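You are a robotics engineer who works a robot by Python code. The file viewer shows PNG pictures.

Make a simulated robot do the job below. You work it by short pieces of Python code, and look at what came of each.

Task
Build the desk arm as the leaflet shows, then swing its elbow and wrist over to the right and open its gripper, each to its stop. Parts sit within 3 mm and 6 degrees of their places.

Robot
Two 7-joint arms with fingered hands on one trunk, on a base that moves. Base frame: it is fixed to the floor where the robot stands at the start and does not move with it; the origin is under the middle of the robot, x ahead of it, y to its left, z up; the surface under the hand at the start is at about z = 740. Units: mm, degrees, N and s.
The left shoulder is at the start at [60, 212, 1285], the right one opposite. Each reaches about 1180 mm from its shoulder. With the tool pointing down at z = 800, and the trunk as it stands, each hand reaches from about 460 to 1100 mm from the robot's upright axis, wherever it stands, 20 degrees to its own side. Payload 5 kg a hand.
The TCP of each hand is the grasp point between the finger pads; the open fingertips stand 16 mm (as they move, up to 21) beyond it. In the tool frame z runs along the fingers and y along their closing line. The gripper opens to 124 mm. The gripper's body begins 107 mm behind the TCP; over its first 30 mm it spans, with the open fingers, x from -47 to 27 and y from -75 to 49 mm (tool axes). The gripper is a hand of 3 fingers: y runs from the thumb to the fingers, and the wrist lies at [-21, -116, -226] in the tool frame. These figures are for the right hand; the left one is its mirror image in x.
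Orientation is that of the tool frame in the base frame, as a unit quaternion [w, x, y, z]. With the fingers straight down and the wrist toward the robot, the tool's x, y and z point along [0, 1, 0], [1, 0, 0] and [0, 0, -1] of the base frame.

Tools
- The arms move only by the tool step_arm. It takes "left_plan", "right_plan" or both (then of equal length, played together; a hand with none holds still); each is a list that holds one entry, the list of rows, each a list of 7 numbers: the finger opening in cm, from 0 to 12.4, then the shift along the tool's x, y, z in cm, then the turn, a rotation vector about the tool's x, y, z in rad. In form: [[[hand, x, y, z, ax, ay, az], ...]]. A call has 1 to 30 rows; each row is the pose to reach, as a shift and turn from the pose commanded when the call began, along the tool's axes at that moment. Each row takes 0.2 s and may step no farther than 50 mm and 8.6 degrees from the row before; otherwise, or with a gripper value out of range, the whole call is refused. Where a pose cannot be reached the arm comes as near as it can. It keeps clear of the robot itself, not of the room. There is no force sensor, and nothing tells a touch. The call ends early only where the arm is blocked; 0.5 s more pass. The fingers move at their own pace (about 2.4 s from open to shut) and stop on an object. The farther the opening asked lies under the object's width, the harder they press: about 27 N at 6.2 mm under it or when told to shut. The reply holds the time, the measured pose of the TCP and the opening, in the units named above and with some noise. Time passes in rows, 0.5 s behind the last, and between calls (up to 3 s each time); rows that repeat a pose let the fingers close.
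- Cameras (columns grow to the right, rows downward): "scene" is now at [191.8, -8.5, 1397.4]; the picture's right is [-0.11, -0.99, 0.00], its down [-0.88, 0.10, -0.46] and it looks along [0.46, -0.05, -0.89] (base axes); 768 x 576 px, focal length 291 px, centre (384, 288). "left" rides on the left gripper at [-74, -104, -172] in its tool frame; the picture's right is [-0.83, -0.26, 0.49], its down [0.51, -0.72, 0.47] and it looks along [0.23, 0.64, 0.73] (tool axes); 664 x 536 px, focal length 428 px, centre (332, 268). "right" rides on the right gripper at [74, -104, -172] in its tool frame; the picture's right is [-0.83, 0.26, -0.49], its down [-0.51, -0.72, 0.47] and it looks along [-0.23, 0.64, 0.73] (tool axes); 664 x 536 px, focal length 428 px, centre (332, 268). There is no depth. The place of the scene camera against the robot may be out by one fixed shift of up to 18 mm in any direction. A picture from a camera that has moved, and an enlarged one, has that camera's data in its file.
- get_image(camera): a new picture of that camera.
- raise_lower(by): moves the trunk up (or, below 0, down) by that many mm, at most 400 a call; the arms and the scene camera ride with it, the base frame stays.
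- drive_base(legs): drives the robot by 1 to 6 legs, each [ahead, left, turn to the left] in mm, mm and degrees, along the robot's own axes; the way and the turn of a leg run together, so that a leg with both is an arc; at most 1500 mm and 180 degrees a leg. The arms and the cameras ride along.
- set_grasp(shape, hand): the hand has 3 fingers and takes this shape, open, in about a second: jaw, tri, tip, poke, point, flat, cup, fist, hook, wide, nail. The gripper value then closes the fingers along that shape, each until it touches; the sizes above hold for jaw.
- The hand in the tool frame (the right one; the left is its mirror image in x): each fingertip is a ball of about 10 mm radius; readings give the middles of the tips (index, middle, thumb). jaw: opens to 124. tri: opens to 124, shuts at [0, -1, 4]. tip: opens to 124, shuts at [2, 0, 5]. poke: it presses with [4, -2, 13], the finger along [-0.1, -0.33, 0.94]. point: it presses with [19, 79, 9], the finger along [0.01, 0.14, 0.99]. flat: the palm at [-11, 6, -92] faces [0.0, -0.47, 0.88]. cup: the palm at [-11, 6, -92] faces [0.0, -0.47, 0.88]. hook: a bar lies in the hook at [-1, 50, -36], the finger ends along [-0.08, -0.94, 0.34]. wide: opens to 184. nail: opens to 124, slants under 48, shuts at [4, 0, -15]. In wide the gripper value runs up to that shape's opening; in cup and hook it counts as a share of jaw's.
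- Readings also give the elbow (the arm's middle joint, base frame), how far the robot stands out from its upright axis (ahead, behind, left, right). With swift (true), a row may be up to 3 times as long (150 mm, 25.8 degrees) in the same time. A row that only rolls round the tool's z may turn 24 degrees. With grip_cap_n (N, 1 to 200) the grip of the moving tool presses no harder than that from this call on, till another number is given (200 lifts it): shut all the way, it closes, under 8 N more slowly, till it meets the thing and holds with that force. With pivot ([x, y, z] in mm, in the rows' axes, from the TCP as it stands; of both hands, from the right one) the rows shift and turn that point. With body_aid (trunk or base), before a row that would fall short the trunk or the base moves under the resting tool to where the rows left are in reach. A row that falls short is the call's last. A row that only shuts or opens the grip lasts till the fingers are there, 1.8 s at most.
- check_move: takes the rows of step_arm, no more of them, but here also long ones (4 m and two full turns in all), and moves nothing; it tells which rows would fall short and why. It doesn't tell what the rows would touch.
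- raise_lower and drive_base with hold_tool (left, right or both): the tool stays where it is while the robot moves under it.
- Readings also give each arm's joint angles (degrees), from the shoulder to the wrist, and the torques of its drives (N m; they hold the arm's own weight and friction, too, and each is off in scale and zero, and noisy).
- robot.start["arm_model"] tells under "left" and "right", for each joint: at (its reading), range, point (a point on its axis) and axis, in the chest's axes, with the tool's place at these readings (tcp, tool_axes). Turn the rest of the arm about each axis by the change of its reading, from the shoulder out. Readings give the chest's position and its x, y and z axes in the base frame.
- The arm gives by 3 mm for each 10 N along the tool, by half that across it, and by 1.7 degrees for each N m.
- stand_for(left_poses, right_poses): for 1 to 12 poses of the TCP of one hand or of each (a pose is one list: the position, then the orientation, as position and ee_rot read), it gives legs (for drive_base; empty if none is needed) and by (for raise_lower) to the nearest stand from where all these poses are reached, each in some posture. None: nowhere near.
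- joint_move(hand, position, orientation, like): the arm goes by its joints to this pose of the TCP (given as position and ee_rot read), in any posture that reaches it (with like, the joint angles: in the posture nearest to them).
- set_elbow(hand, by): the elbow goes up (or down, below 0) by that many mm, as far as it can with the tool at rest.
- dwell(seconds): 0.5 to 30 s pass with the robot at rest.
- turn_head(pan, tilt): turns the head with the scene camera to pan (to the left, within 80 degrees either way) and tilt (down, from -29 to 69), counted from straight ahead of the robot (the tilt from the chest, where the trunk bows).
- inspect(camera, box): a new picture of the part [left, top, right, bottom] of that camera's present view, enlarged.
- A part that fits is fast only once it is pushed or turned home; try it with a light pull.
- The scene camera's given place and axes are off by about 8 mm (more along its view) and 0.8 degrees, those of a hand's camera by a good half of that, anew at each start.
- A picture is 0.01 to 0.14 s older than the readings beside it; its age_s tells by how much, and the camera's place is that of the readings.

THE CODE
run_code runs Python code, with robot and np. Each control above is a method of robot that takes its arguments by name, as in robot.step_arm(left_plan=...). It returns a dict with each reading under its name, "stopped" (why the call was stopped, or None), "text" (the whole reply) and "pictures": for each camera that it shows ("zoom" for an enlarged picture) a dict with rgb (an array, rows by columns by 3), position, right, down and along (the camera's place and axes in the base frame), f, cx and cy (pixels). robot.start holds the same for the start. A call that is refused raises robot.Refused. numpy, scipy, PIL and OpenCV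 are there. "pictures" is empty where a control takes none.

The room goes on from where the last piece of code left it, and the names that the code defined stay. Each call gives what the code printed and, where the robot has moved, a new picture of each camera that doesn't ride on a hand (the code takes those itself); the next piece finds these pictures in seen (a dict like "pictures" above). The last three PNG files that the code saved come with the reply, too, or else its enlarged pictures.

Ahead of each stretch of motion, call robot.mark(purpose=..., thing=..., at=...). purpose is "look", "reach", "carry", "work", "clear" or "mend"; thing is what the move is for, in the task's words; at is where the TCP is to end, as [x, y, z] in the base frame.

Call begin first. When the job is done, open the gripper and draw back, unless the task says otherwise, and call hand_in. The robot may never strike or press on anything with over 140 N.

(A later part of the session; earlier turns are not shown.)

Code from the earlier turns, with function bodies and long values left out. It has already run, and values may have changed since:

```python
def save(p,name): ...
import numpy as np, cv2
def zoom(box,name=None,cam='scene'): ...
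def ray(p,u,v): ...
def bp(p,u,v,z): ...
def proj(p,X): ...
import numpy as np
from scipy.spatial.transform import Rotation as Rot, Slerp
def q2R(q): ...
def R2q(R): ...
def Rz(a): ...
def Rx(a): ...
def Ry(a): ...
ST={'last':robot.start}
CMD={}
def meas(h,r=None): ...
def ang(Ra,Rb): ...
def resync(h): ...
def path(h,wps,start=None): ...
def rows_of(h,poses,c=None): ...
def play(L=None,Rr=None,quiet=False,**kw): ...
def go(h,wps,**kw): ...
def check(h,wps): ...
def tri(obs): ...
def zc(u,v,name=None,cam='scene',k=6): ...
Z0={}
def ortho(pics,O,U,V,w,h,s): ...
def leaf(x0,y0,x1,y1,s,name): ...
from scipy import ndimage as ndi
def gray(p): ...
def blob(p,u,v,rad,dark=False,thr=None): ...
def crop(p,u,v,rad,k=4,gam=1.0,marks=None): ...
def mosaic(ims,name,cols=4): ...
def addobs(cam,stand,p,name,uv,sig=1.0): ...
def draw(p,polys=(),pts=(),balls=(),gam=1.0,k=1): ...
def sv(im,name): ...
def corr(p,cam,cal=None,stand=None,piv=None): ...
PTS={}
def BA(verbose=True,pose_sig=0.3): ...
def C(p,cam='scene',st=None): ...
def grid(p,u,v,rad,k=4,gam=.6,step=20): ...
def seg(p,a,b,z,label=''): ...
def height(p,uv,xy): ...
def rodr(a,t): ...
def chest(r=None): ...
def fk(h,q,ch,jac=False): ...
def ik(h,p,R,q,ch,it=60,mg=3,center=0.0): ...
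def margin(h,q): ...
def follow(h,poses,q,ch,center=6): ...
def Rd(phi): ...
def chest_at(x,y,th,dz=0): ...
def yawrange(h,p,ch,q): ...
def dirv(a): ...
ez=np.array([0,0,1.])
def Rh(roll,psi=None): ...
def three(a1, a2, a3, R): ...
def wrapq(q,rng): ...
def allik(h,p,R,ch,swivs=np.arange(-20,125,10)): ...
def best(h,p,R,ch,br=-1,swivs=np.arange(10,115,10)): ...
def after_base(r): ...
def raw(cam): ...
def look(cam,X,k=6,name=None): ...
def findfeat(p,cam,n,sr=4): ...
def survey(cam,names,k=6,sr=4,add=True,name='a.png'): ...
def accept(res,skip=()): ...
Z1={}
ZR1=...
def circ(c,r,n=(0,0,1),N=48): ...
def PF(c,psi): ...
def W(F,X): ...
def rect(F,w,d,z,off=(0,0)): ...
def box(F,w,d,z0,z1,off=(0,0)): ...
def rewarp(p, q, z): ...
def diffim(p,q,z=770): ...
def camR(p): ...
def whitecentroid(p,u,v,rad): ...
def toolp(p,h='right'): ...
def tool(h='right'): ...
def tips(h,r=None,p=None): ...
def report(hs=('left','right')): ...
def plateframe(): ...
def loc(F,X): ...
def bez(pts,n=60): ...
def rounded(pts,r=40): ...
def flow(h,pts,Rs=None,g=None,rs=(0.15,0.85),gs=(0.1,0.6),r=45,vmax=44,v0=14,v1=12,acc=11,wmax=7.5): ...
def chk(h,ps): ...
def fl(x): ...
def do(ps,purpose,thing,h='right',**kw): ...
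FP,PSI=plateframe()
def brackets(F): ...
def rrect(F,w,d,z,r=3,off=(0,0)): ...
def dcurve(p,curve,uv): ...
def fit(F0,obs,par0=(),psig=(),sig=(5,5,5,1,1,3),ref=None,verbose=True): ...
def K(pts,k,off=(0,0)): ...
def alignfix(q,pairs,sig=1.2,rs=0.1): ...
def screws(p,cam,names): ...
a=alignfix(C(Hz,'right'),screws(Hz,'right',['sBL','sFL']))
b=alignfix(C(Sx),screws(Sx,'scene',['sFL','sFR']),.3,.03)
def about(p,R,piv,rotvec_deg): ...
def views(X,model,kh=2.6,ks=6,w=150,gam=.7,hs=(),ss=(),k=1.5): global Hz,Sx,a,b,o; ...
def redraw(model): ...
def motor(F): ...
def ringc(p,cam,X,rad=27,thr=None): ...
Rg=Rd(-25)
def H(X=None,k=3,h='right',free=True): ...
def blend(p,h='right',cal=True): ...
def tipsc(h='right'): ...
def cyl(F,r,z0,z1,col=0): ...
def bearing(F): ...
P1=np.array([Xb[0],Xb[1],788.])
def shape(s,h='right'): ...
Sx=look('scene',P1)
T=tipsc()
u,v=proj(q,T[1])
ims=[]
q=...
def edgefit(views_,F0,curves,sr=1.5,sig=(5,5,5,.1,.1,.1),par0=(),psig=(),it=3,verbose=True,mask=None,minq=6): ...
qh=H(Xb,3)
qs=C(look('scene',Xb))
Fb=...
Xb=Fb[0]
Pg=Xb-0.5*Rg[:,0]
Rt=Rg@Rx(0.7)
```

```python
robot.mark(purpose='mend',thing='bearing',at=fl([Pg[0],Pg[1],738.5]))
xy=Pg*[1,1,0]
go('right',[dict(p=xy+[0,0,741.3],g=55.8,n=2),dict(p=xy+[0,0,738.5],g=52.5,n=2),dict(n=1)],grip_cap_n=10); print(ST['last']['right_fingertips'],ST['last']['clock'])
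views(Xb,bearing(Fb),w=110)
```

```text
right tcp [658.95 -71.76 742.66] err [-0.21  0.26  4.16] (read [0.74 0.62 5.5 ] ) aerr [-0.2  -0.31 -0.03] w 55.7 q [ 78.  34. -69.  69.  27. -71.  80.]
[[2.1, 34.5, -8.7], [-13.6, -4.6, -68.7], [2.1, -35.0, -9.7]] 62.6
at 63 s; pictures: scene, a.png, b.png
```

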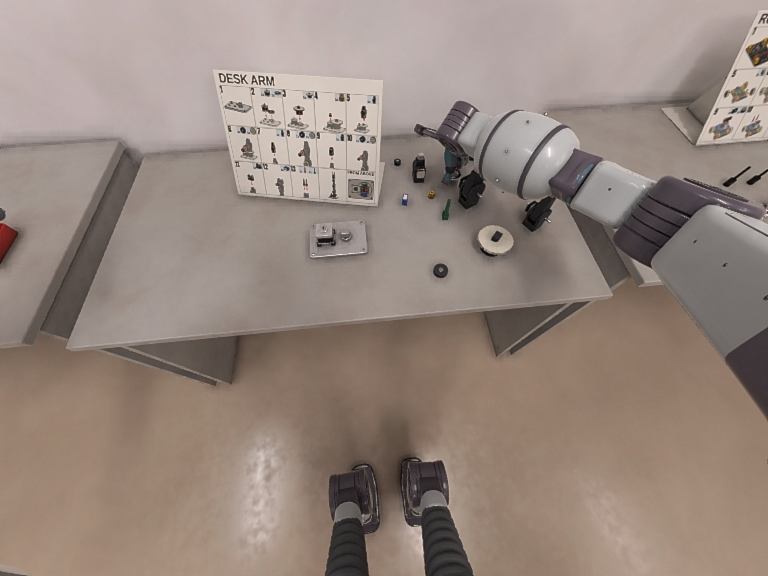

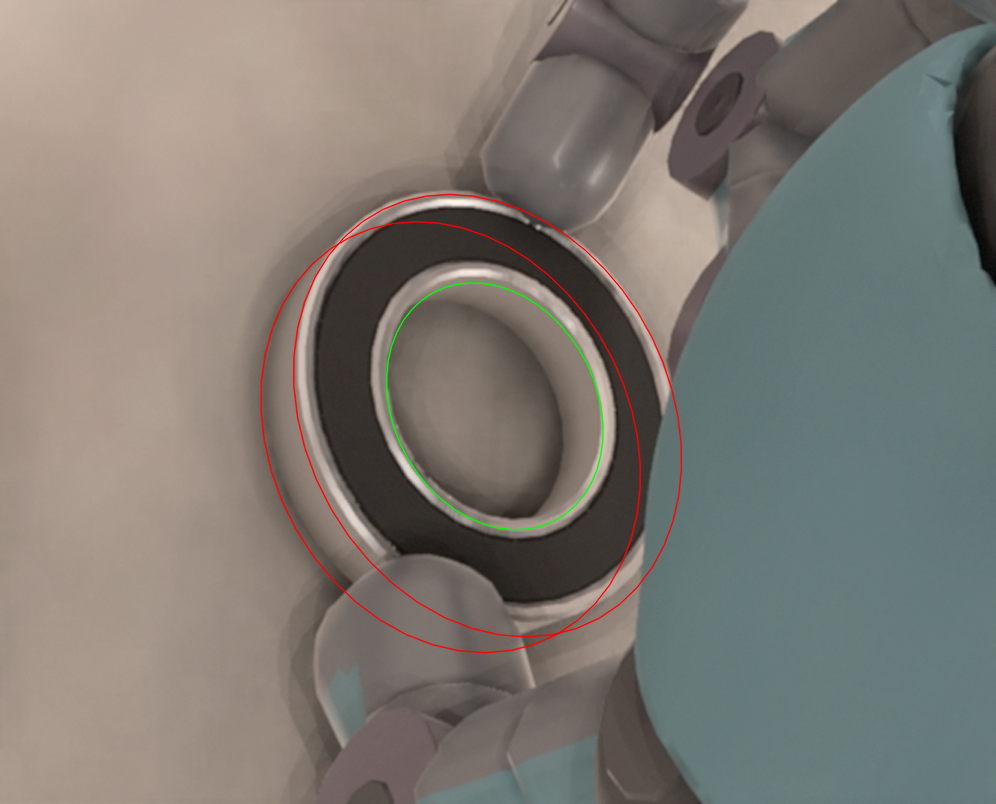

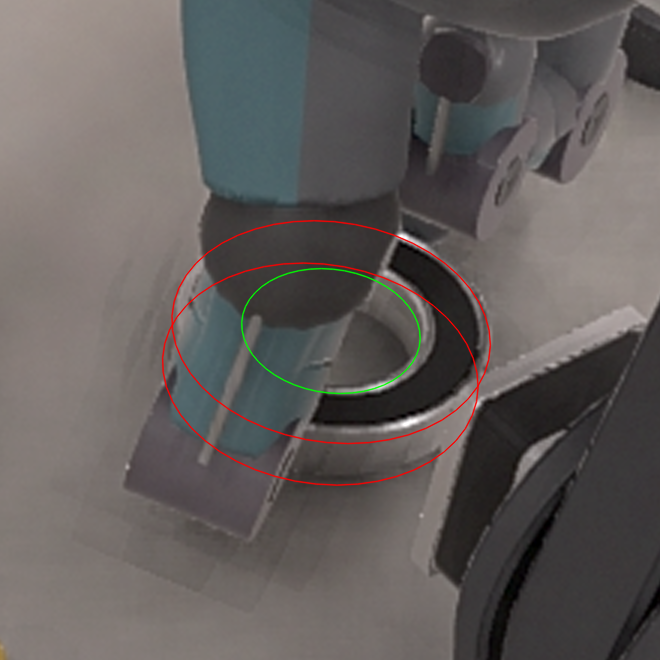

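```python
go('right',[dict(g=46,n=4)],grip_cap_n=10); print(ST['last']['right_fingertips'],ST['last']['clock'])
do(path('right',[dict(p=xy+[0,0,762],v=8)]),'carry','bearing'); print(ST['last']['right_fingertips'])
Fb=PF(CMD['right']['p']+CMD['right']['R']@[1,0,-7],PSI)
views(Fb[0],bearing(Fb),w=110)
```

```text
right tcp [657.85 -70.48 740.95] err [-1.32  1.54  2.45] (read [-0.16  0.42  2.6 ] ) aerr [-0.22 -0.08 -0.09] w 53.1 q [ 78.  34. -69.  69.  27. -71.  80.]
[[1.5, 34.6, -11.2], [-12.8, -3.8, -71.6], [2.1, -34.8, -12.3]] 63.9
every row is in reach
right tcp [657.94 -71.4  762.35] err [-1.22  0.62  0.35] (read [-0.16 -1.18 -0.5 ] ) aerr [-0.23  0.12  0.01] w 51.8 q [ 80.  34. -69.  71.  28. -73.  80.]
[[3.6, 31.8, -12.0], [-12.8, -3.8, -71.6], [2.1, -34.8, -12.3]]
at 65 s; pictures: scene, a.png, b.png
```

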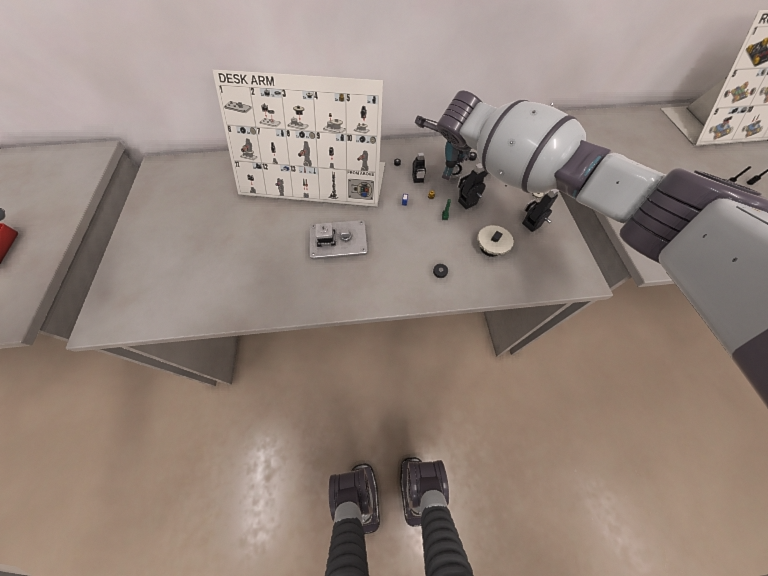

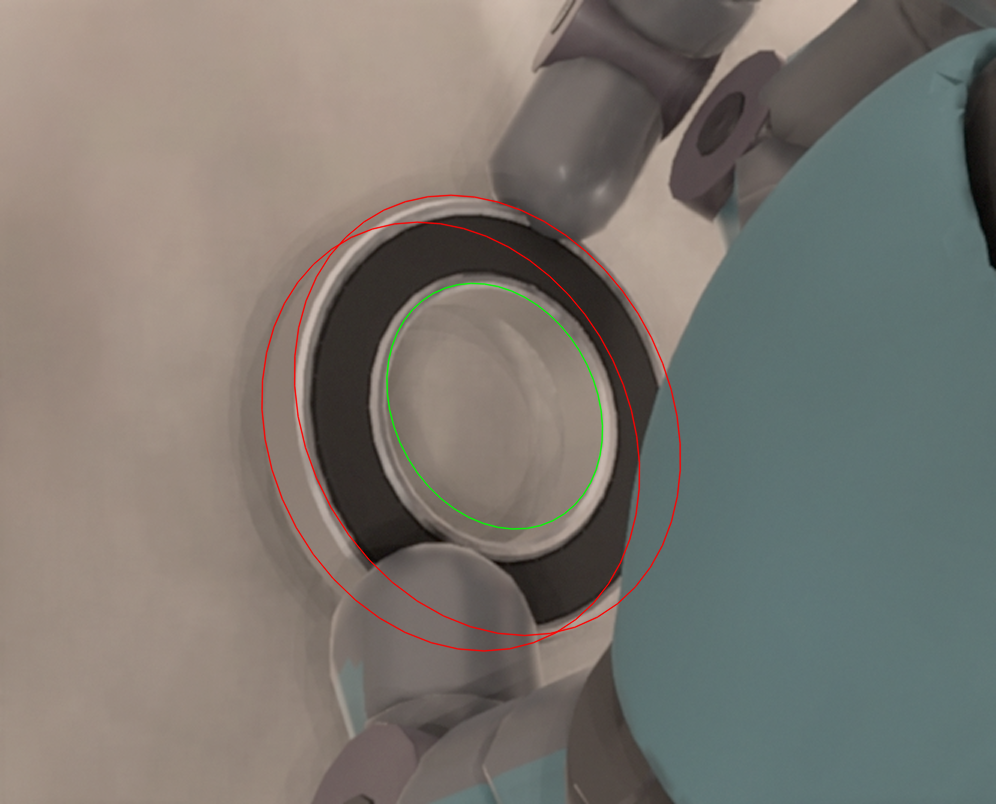

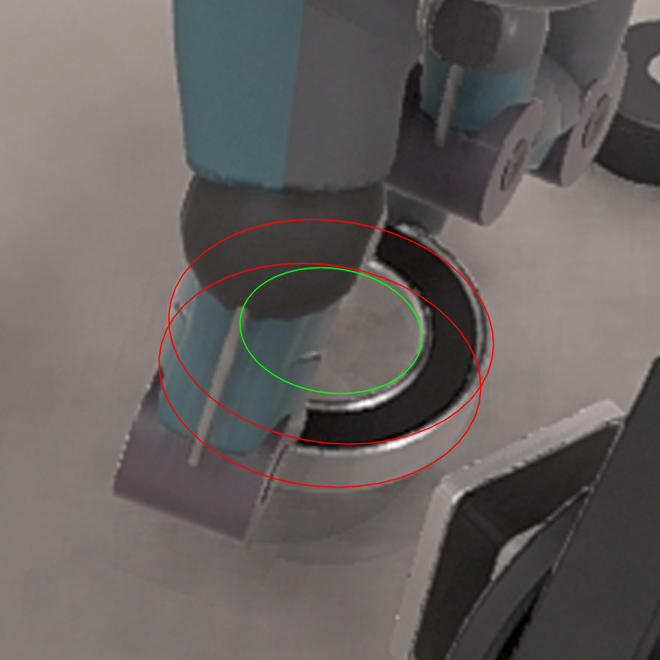

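```python
def notblue(q,m):
    u,v=int(m[0]),int(m[1]); px=q['rgb'][max(v-5,0):v+6,max(u-5,0):u+6].reshape(-1,3).astype(int); return (px[:,2]-px[:,0]>6).any()
ringcv=[(lambda F,t:circ(F[0],24.9,F[1][:,2],72),1),(lambda F,t:circ(F[0],17.2,F[1][:,2],72),-1)]
qh=H(Fb[0],3); qs=C(look('scene',Fb[0]))
Fb,t=edgefit([qh,qs],Fb,ringcv,sr=3,sig=(5,5,5,8,8,.1),minq=12,mask=notblue,it=4)
def inhand(F):
    c=CMD['right']; return c['R'].T@(F[0]-c['p']),c['R'].T@F[1]
print(inhand(Fb)[0],inhand(Fb)[1][:,2])
def showedges(model,name='a.png',size=520,rad=38,X=None):
    ims=[]; seenq=[]
    for q,f,uvs in ST['edges']:
        if not any(q is s for s in seenq): seenq.append(q)
    for q in seenq:
        Xc=X if X is not None else np.array(model[0][0] if isinstance(model[0],tuple) else model[0]).mean(0)
        u,v=proj(q,Xc); s=q['f']/((Xc-q['position'])@q['along']); k=size/(2*rad*s)
        z=dict(q); z.update(rgb=crop(q,u,v,rad*s,k,.7),f=q['f']*k,cx=(q['cx']-u)*k+size/2,cy=(q['cy']-v)*k+size/2); im=draw(z,model)
        for q2,f,uvs in ST['edges']:
            if q2 is q:
                for m in uvs: cv2.circle(im,(int((m[0]-u)*k+size/2),int((m[1]-v)*k+size/2)),1,(255,255,0),-1)
        ims.append(im)
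    mosaic(ims,name)
showedges(bearing(Fb))
```

```text
pos [658.97 -71.04 769.41] loc [360.39 209.48  17.03] rot [ 6.69 -2.46  0.  ] par [] sd [0.1  0.06 0.14 0.3  0.26 0.1 ] n [45, 64, 32, 25]
[ 0.81 -0.68 -7.41] [-0.04 -0.13 -0.99]
at 65 s; pictures: a.png
```

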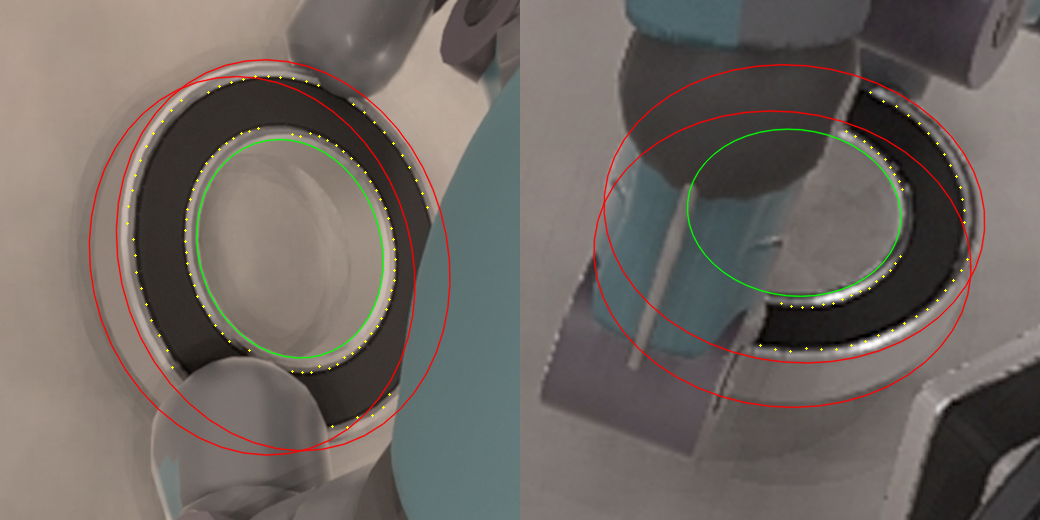

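```python
ih=inhand(Fb); c=CMD['right']; p0=c['p'].copy()
do(flow('right',[[p0[0],p0[1],788],[610,-43,790]],r=25,vmax=20,v0=8,v1=8,acc=5),'carry','bearing'); print(ST['last']['right_fingertips'])
def held(ih): c=CMD['right']; return (c['p']+c['R']@ih[0],c['R']@ih[1])
Fb=held(ih); qh=H(Fb[0],3); qs=C(look('scene',Fb[0]))
Fb,t=edgefit([qh,qs],Fb,ringcv,sr=2.5,sig=(5,5,5,8,8,.1),minq=12,mask=notblue,it=4); print(inhand(Fb)[0],inhand(Fb)[1][:,2]); showedges(bearing(Fb))
```

```text
every row is in reach
right tcp [607.64 -42.68 790.32] err [-2.36  0.32  0.32] (read [-2.  -0.1  1. ] ) aerr [-0.19 -0.01  0.02] w 51.4 q [ 79.  37. -70.  82.  28. -80.  85.]
[[3.6, 31.8, -12.0], [-12.8, -3.8, -71.6], [2.1, -34.8, -12.3]]
pos [609.7  -42.61 796.7 ] loc [321.91 167.59  44.32] rot [ 6.88 -3.92 -0.08] par [] sd [0.11 0.06 0.17 0.33 0.33 0.1 ] n [43, 65, 30, 30]
[ 0.23 -0.52 -6.7 ] [-0.02 -0.15 -0.99]
at 67 s; pictures: scene, a.png
```

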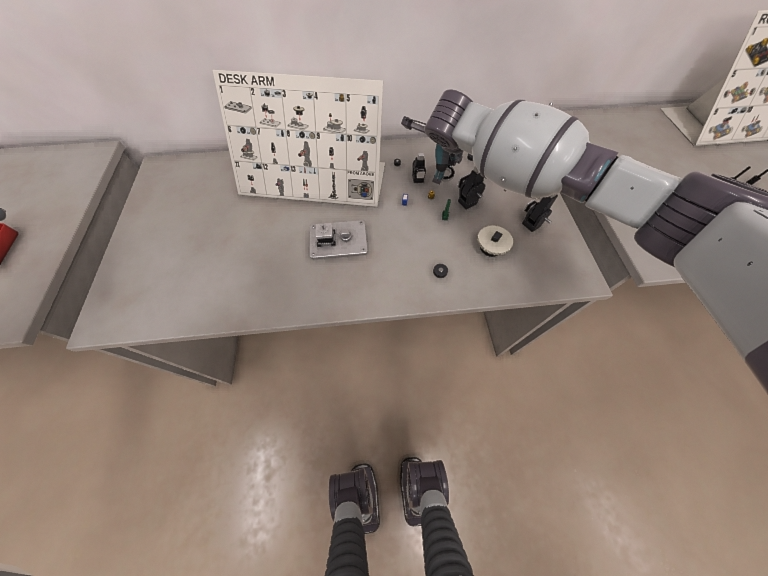

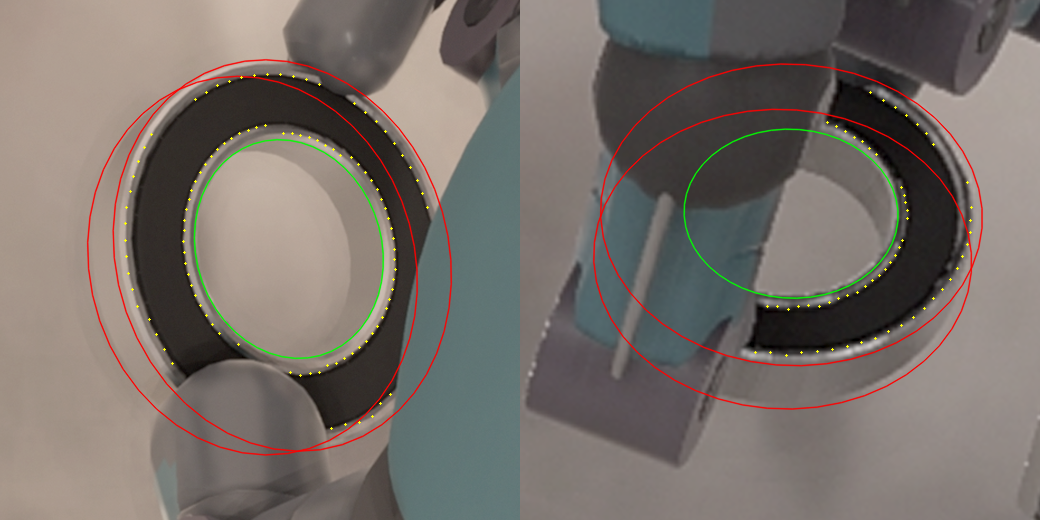

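```python
A1=C(Z1['plate']); A0p=C(Z0['plate'],'scene',0)
A1=alignfix(A1,screws(Z1['plate'],'scene',['sBL','sBR','sFL','sFR']),.5,.03); A0p=alignfix(A0p,[(PTS[n],uv) for n,uv in dict(sBL=(178.66,214.57),sBR=(533.36,101.67),sFR=(583.05,334.1),sFL=(206.1,462.1)).items()],.5,.03)
obs=[(A1,lambda F,t:circ(W(F,[0,0,0]),t[0]),[(437,313.6),(411,304),(464.5,302),(471.4,286)]),(A1,lambda F,t:circ(W(F,[0,0,t[1]]),t[0]),[(403.3,279),(437,302.5),(470,275)]),
     (A0p,lambda F,t:circ(W(F,[0,0,0]),t[0]),[(479.5,250),(440,295),(466,283)])]
Fpost,t=fit(PF(W(FP,[22,0,-2.7]),PSI),obs,(15,8),(1,2),sig=(3,.3,.2,.01,.01,.01))
def level(R,n_tool,target=ez):
    n=R@n_tool; ax=np.cross(n,target); s=np.linalg.norm(ax); return Rot.from_rotvec(ax/s*np.arctan2(s,n@target)).as_matrix()@R if s>1e-9 else R
ih=inhand(Fb); Rp=level(Rd(33),ih[1][:,2]); Pp=Fpost[0]+[0,0,27+9+5]-Rp@ih[0]; print(Pp)
do(flow('right',[[440,45,796],[Pp[0],Pp[1]-25,Pp[2]+12],Pp],[Rp],rs=(170,-25),r=60,vmax=30,v0=8,v1=7,acc=5),'carry','bearing'); print(ST['last']['right_fingertips'])
def post(F): return cyl(F,15,0,8.5,1)+[(rect(F,21,15,27),1)]
Fb=held(ih); views(Fb[0]-[0,0,15],bearing(Fb)+post(Fpost)+brackets(FP),kh=2,w=130,ss=['sFL','sFR'])
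```

```text
cam shift [-0.18 -0.    0.15  0.01 -0.   -0.  ] res [-0.1  -0.12  0.07  0.01  0.01  0.05  0.01  0.05]
cam shift [-0.08 -0.22  0.35 -0.   -0.    0.01] res [-0.14 -0.01  0.03 -0.02  0.09 -0.06  0.01  0.08]
pos [380.9  213.71 749.86] loc [21.89  0.15 -2.53] rot [-0.  0.  0.] par [14.75  8.93] sd [0.15 0.24 0.29 0.01 0.01 0.01 0.15 0.49]
res mm [-0.59  0.01 -0.38  0.11  0.02 -0.05  0.37 -0.54  0.1   0.45]
[380.69 213.15 784.17]
every row is in reach
right tcp [379.01 213.05 786.38] err [-1.68 -0.1   2.22] (read [-1.79  0.15  0.63] ) aerr [0.06 0.15 0.12] w 51.0 q [ 81.  28. -81.  99.  38. -71.  54.]
[[3.0, 32.7, -12.2], [-12.8, -3.8, -71.6], [3.9, -33.3, -14.2]]
cam shift [-0.02  0.   -0.03  0.    0.   -0.  ] res [ 0.02 -0.04 -0.02  0.04]
at 71 s; pictures: scene, a.png, b.png
```

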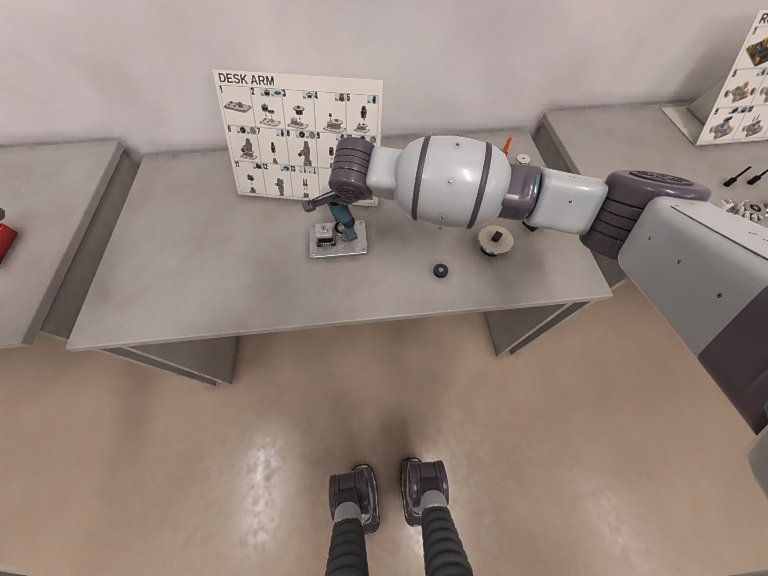

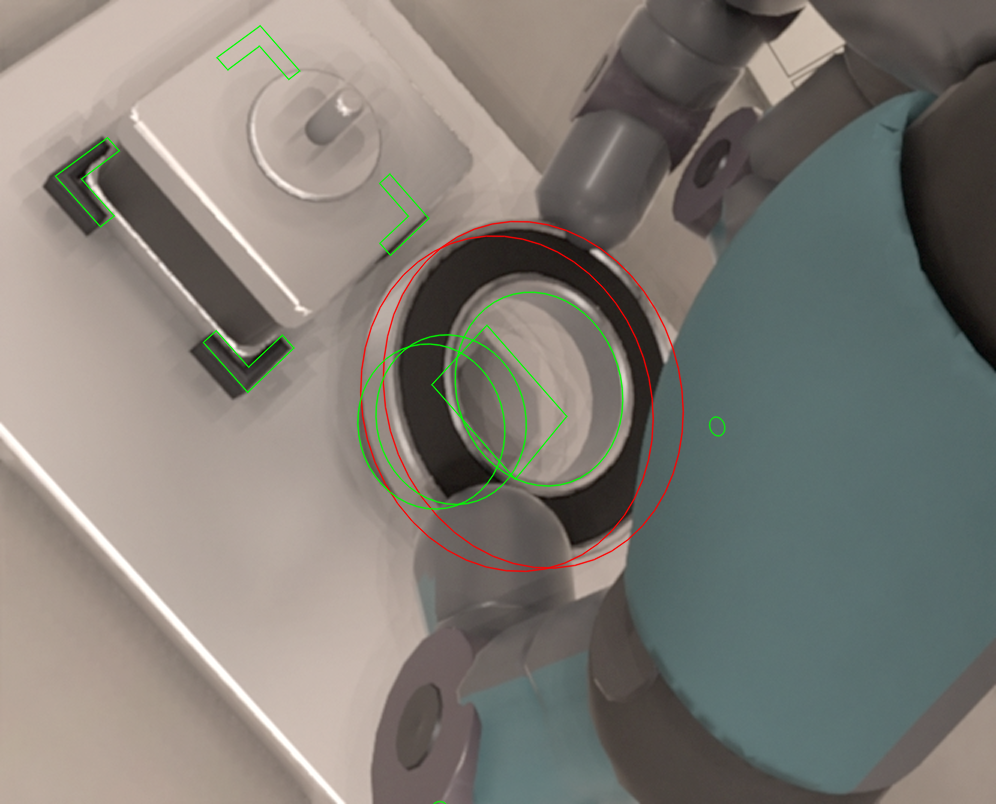

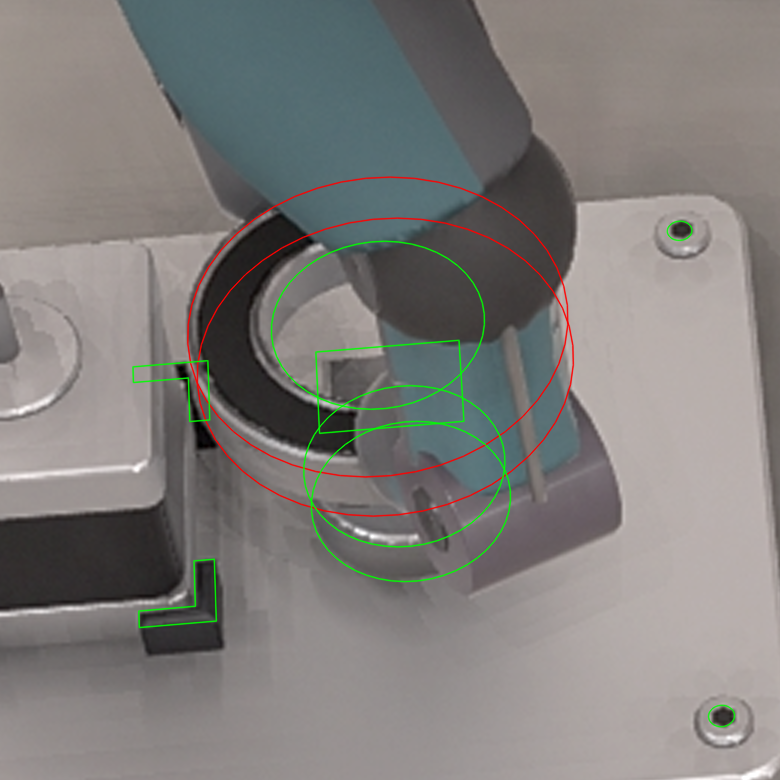

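```python
def bearing(F): return cyl(F,26,-9,0)+[(circ(F[0],15.3,F[1][:,2]),1)]
ringcv=[(lambda F,t:circ(F[0],t[0],F[1][:,2],72),1),(lambda F,t:circ(F[0],t[1],F[1][:,2],72),-1)]
Fb,t=edgefit([a,b],held(ih),ringcv,sr=2.5,sig=(5,5,5,8,8,.1),par0=(24.7,17.2),psig=(.3,.3),minq=12,mask=notblue,it=4); print(inhand(Fb)[0],inhand(Fb)[1][:,2]); showedges(bearing(Fb))
print('offset',loc(Fpost,Fb[0]), 'normal',Fpost[1].T@Fb[1][:,2])
```

```text
pos [380.71 214.51 791.85] loc [21.07  0.13 39.46] rot [-3.54  1.37 57.9 ] par [25.65 17.3 ] sd [0.21 0.07 0.29 0.39 0.36 0.1  0.09 0.08] n [46, 67, 27, 26]
[ 0.98 -0.39 -7.73] [-0.03 -0.09 -1.  ]
offset [-0.82 -0.01 41.99] normal [-0.01  0.06  1.  ]
at 71 s; pictures: a.png
```

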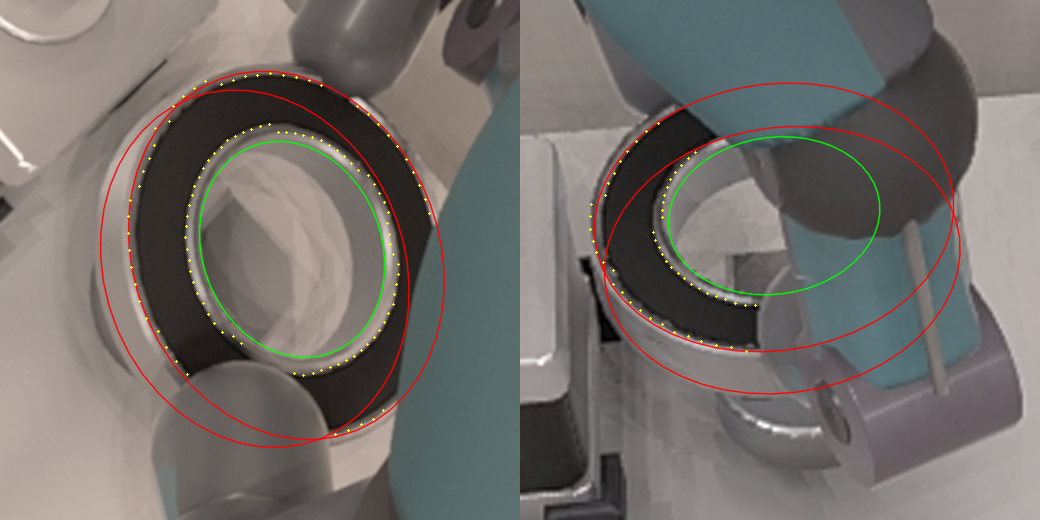

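```python
_gray=gray
def gray(p): 
    g=p['rgb'].astype(float).mean(2); return 80*np.log(np.minimum(g,ST.get('clip',255))+10) if ST.get('log') else g
def efit(*A,log=False,clip=255,**kw):
    ST['log']=log; ST['clip']=clip
    try: return edgefit(*A,**kw)
    finally: ST['log']=False
Fb,t=efit([a,b],held(ih),ringcv,log=True,clip=95,sr=2.5,sig=(5,5,5,8,8,.1),par0=(24.5,17.3),psig=(.3,.3),minq=7,mask=notblue,it=4); print(inhand(Fb)[0],inhand(Fb)[1][:,2]); showedges(bearing(Fb))
print('offset',loc(Fpost,Fb[0]), 'normal',Fpost[1].T@Fb[1][:,2])
```

```text
pos [381.15 214.46 791.49] loc [21.21  0.55 39.1 ] rot [-2.16  1.72 57.92] par [25.18 17.59] sd [0.16 0.05 0.24 0.31 0.28 0.1  0.07 0.06] n [48, 70, 27, 27]
[ 0.71 -0.   -7.42] [-0.04 -0.11 -0.99]
offset [-0.68  0.4  41.63] normal [0.01 0.05 1.  ]
at 71 s; pictures: a.png
```

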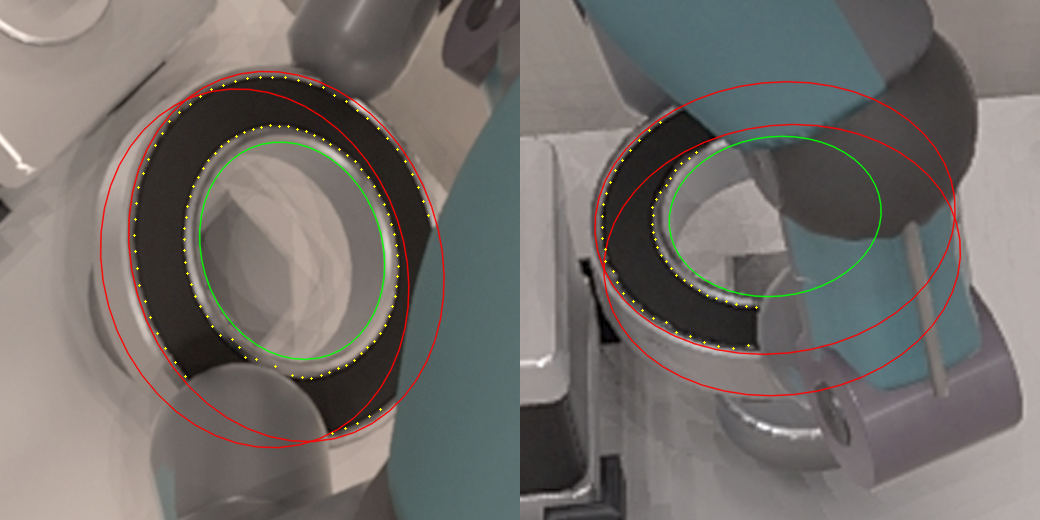

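```python
def bearing(F): return cyl(F,27.5,-9,0)+[(circ(F[0],15.3,F[1][:,2]),1)]
def placeat(ih,X,n=None,Rpart=None):
    c=CMD['right']
    R=level(c['R'],ih[1][:,2],ez if n is None else n) if Rpart is None else Rpart@ih[1].T
    return np.array(X)-R@ih[0],R
ih=inhand(Fb); P1,R1_=placeat(ih,Fpost[0]+[0,0,21])
do(path('right',[dict(p=P1+[0,0,14],R=R1_,n=2),dict(p=P1,v=7),dict(p=P1-[0,0,10],v=3.5)]),'carry','bearing'); print(ST['last']['right_fingertips'])
FB=PF(Fpost[0]+[0,0,9],PSI)
views(FB[0],bearing(FB)+brackets(FP),kh=2,w=130,ss=['sFL','sFR'])
```

```text
every row is in reach
right tcp [380.2  212.07 755.11] err [-0.58 -0.35  1.59] (read [-0.48 -1.02 -0.42] ) aerr [0.08 0.07 0.16] w 51.2 q [ 79.  27. -83.  98.  33. -69.  56.]
[[3.0, 32.7, -12.2], [-12.8, -3.8, -71.6], [2.1, -34.6, -13.6]]
cam shift [-0.03 -0.02 -0.01 -0.    0.   -0.  ] res [-0.02 -0.04  0.02  0.05]
at 73 s; pictures: scene, a.png, b.png
```

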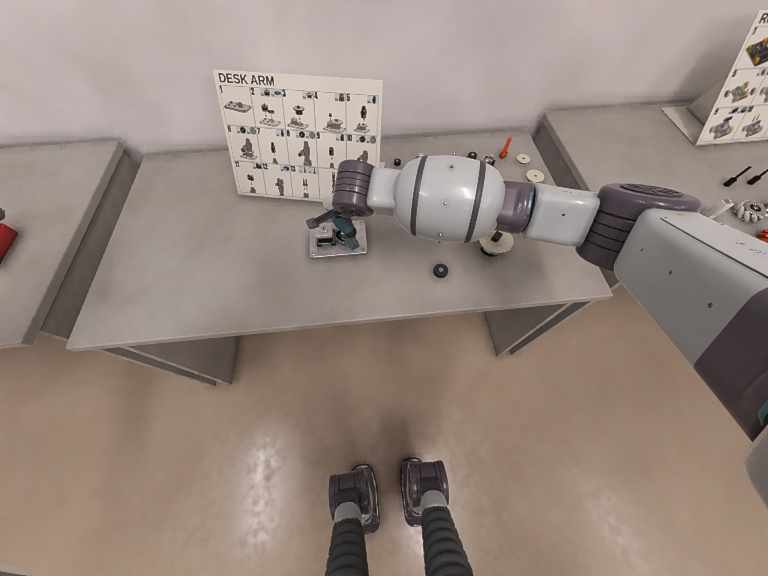

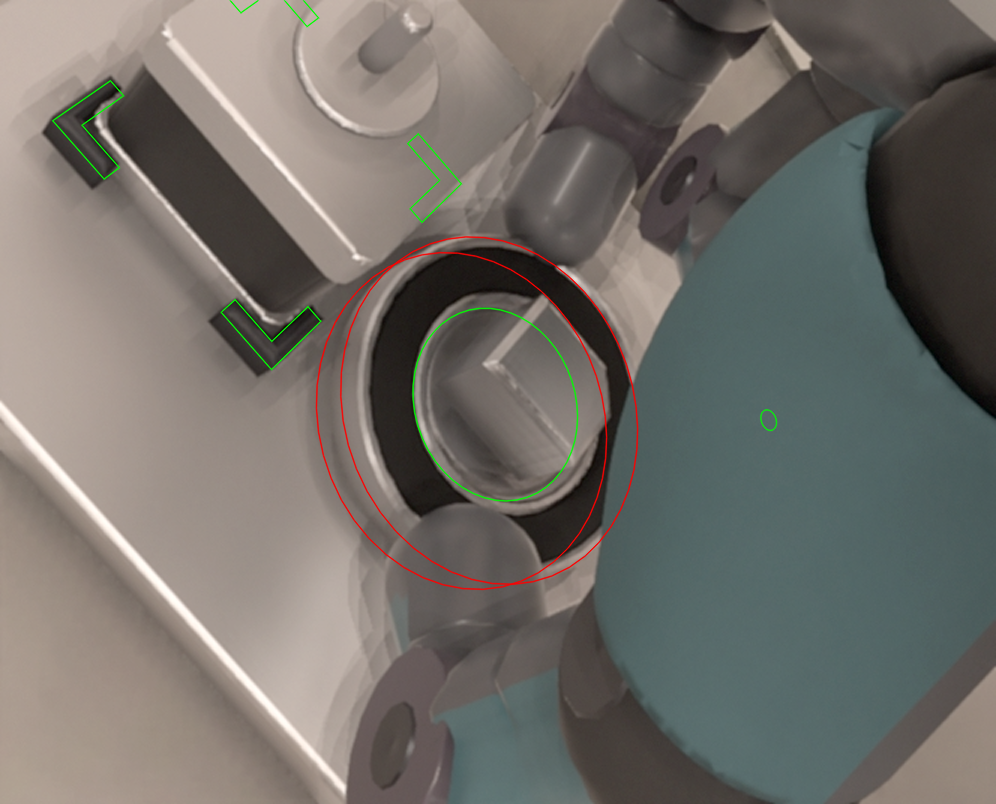

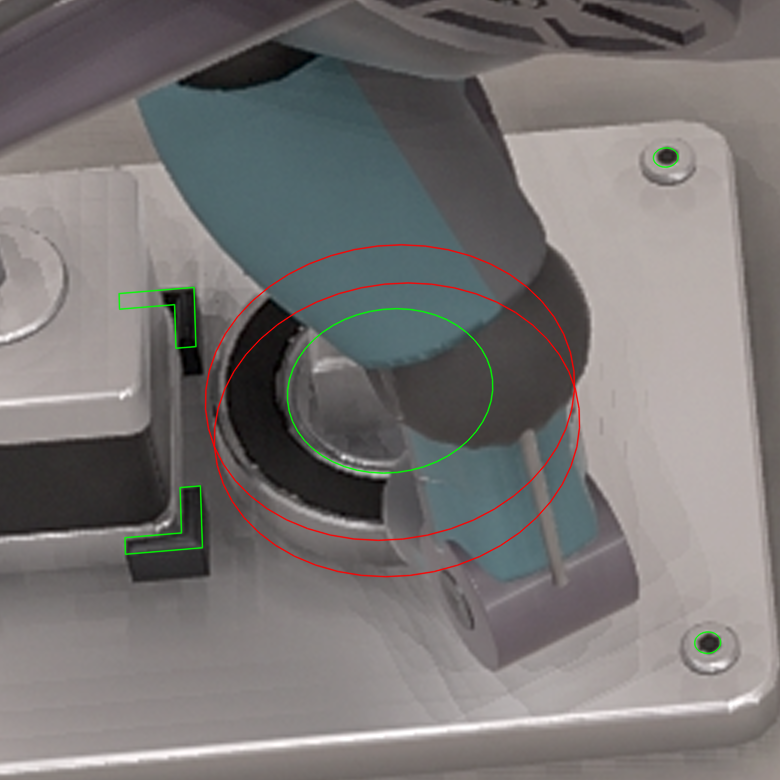

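```python
p0=CMD['right']['p'].copy()
do(path('right',[dict(p=p0-[0,0,2],n=1)]),'carry','bearing',quiet=True)
do(path('right',[dict(p=p0+[0,0,3],g=57,n=2),dict(p=p0+[0,0,12],g=62,n=2),dict(p=p0+[0,0,70],v=25)]),'clear','bearing',grip_cap_n=200)
views(FB[0],bearing(FB)+brackets(FP),kh=2.5,w=130,ss=['sFL','sFR'])
T0=C(Z0['elbow'],'scene',0); T1=C(Z1['tt']); TR=C(ZR1['tt'],'right')
mosaic([grid(T0,224,415,135,3),grid(T1,268,325,120,3.4)],'c.png')
```

```text
every row is in reach
every row is in reach
right tcp [381.37 213.62 823.81] err [0.58 1.2  0.29] (read [ 1.32 -0.12  0.08] ) aerr [ 0.09  0.11 -0.08] w 61.8 q [ 83.  28. -80. 103.  37. -74.  55.]
cam shift [-0.02  0.01  0.01  0.    0.   -0.  ] res [-0.03 -0.02  0.03  0.02]
at 75 s; pictures: scene, a.png, b.png, c.png
```

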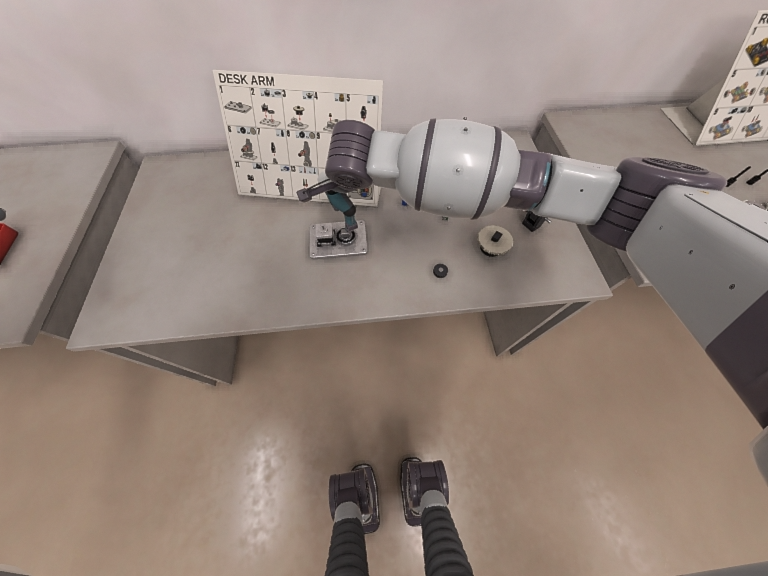

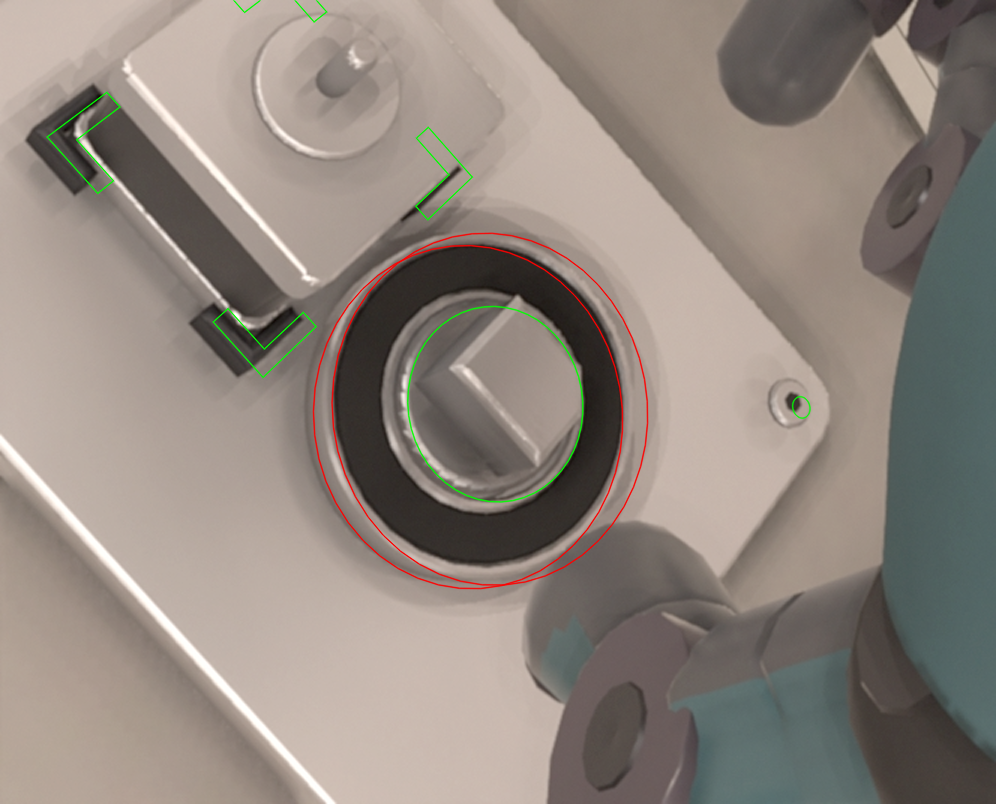

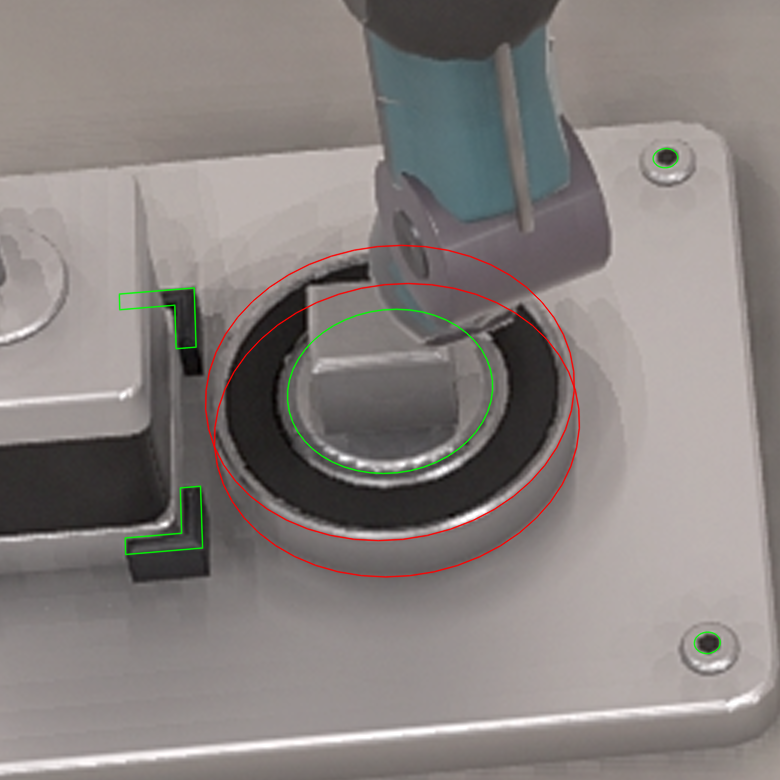

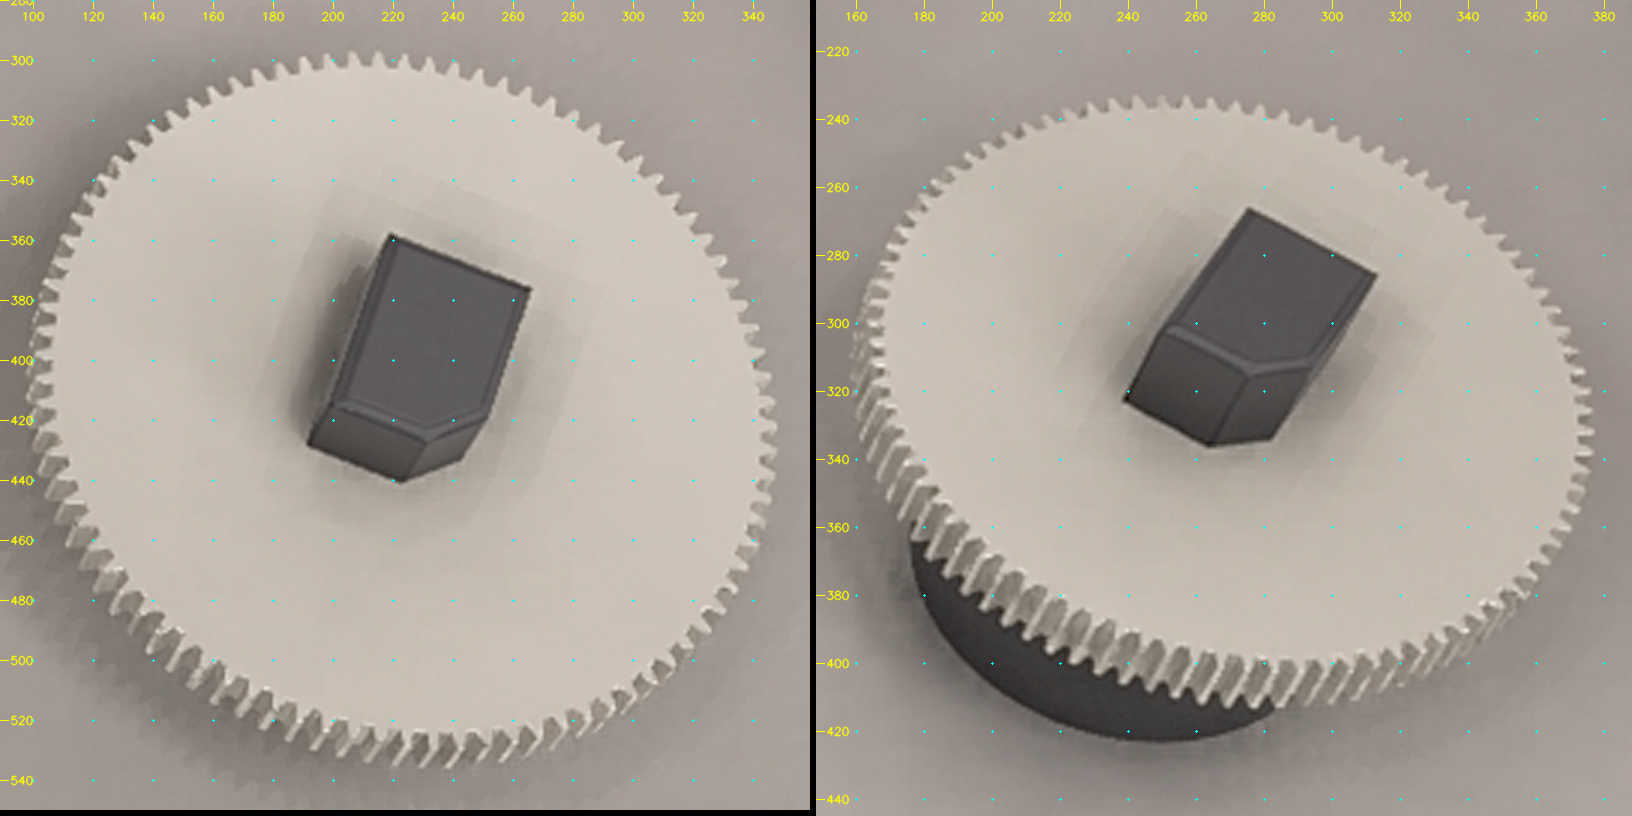

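```python
def pegpts(F,w,d,z,c=5): return W(F,[[-w/2,-d/2,z],[w/2,-d/2,z],[w/2,d/2-c,z],[w/2-c,d/2,z],[-w/2,d/2,z],[-w/2,-d/2,z]])
pp=lambda i,top: (lambda F,t:pegpts(F,t[0],t[1],t[2] if top else 0,t[3])[i])
obs=[]
for q,tp,bt in [(T0,{0:(219,358),4:(266,376),1:(201,413),2:(231,426),3:(251,418)},{1:(192,428),2:(223,441)}),(T1,{0:(275.5,266),4:(313,285.5),1:(251,302),2:(276,314),3:(293.5,312.5)},{1:(239,323),2:(264,336.5),3:(282,334)})]:
    obs+=[(q,pp(i,1),[uv]) for i,uv in tp.items()]+[(q,pp(i,0),[uv]) for i,uv in bt.items()]
obs+=[(T0,lambda F,t:circ(F[0],t[4],N=96),[(215,297),(347,425),(100.5,395),(229,528),(300,331),(140,322)]),(T1,lambda F,t:circ(F[0],t[4],N=96),[(257,233),(377,333),(163,310),(280,403),(345,274)]),
(T1,lambda F,t:circ(W(F,[0,0,-t[5]]),t[4],N=96),[(277,413),(228,402)]),(T1,lambda F,t:circ([F[0][0],F[0][1],741],t[6],N=96),[(245,423),(190,392),(280,415.5)])]
Ft,t=fit(PF([393,-177,783],-117),obs,(22,16,15,5,44,8,26),(2,2,3,2,2,2,3),sig=(8,8,8,.01,.01,5)); TT=t
def heading(F): return np.degrees(np.arctan2(F[1][1,1],F[1][0,1]))
print(heading(Ft))
def turntable(F): return cyl(F,TT[4],-TT[5],0)+[(pegpts(F,TT[0],TT[1],z,TT[3]),2) for z in (0,TT[2])]+cyl(F,TT[6],-43,-43,1)[:1]
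for dz in (0,): 
    for ph in (-110,-100,-90,-75,-60,-45):
        bb=best('right',Ft[0],Rd(ph),chest()); b2=best('right',Fpost[0]+[0,0,55],Rd(ph+PSI-heading(Ft)),chest()); print(ph,bb[0],bb[1].round(),round(bb[2]),'|',b2[0],b2[1].round())
```

```text
pos [ 395.47 -176.61  783.03] loc [406.   -70.69  30.64] rot [   0.     -0.   -132.66] par [22.92 17.16 15.27  5.53 44.73  7.72 26.8 ] sd [0.22 0.09 0.34 0.01 0.01 0.37 0.2  0.18 0.26 0.17 0.16 0.41 0.32]
res mm [ 0.3   0.07 -0.1  -0.06 -0.11  0.14  0.46 -0.12  0.3  -0.02  0.12  0.01  0.05 -0.33 -0.03  0.08 -0.22  0.03 -0.21 -0.42 -0.08  0.23  0.19 -0.08 -0.14  0.15
 -0.26  0.04 -0.36  0.2   0.11 -0.44  0.42 -0.33 -0.39 -0.36  0.21  0.39  0.31  0.29 -1.49 -0.   -0.    0.01 -1.62  0.51]
-120.07740494255413
-110 80 [  77.   47.  -74.   98.   59. -119.  172.] -4 | 40 [ 55.  19. -50. 105.  12. -84.  44.]
-100 90 [  87.   49.  -89.  101.   61. -111.  168.] 4 | 40 [ 55.  20. -49. 105.  18. -79.  34.]
-90 100 [  98.   49. -105.  104.   62. -103.  164.] 8 | 40 [ 55.  20. -47. 104.  24. -75.  23.]
-75 100 [  97.   51. -105.  108.   53. -100.  153.] 15 | 40 [ 55.  21. -45. 102.  36. -72.   5.]
-60 110 [ 108.   51. -121.  112.   50.  -90.  147.] 25 | 40 [ 57.  21. -43.  98.  47. -72. -13.]
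-45 110 [ 108.   55. -122.  116.   41.  -84.  135.] 25 | 40 [ 59.  20. -43.  93.  57. -75. -31.]
at 75 s; pictures: none, as the robot has not moved
```

```python
Rg=Rd(-85); Pg=Ft[0]+3.8*Rg[:,0]+[0,0,-4+4.3]
p0=CMD['right']['p'].copy()
CMD['right']['g']=124.
ps=flow('right',[[p0[0],p0[1]-30,865],[Pg[0],Pg[1]+20,865],Pg+[0,0,30]],[Rd(-20),Rg],g=108,rs=(10,-20),r=45); print(len(ps)); ok=chk('right',ps)
if ok:
    robot.mark(purpose='reach',thing='turntable',at=fl(Pg)); shape('jaw'); play(Rr=ps)
    q=H(); sv(draw(q,turntable(Ft),balls=[(X,9.5) for X in tipsc()],k=1.5),'a.png')
```

```text
18
every row is in reach
118.0 [[8.0, 69.0, 4.3], [-16.0, 67.9, 5.3], [1.1, -72.0, 1.4]] 76.1
right tcp [ 397.36 -174.43  814.24] err [-1.9   1.85  0.91] (read [-2.16  2.87  1.57] ) aerr [ 0.12  0.15 -0.23] w 107.7 q [  83.   51.  -83.  107.   52. -114.  153.]
at 80 s; pictures: scene, a.png
```

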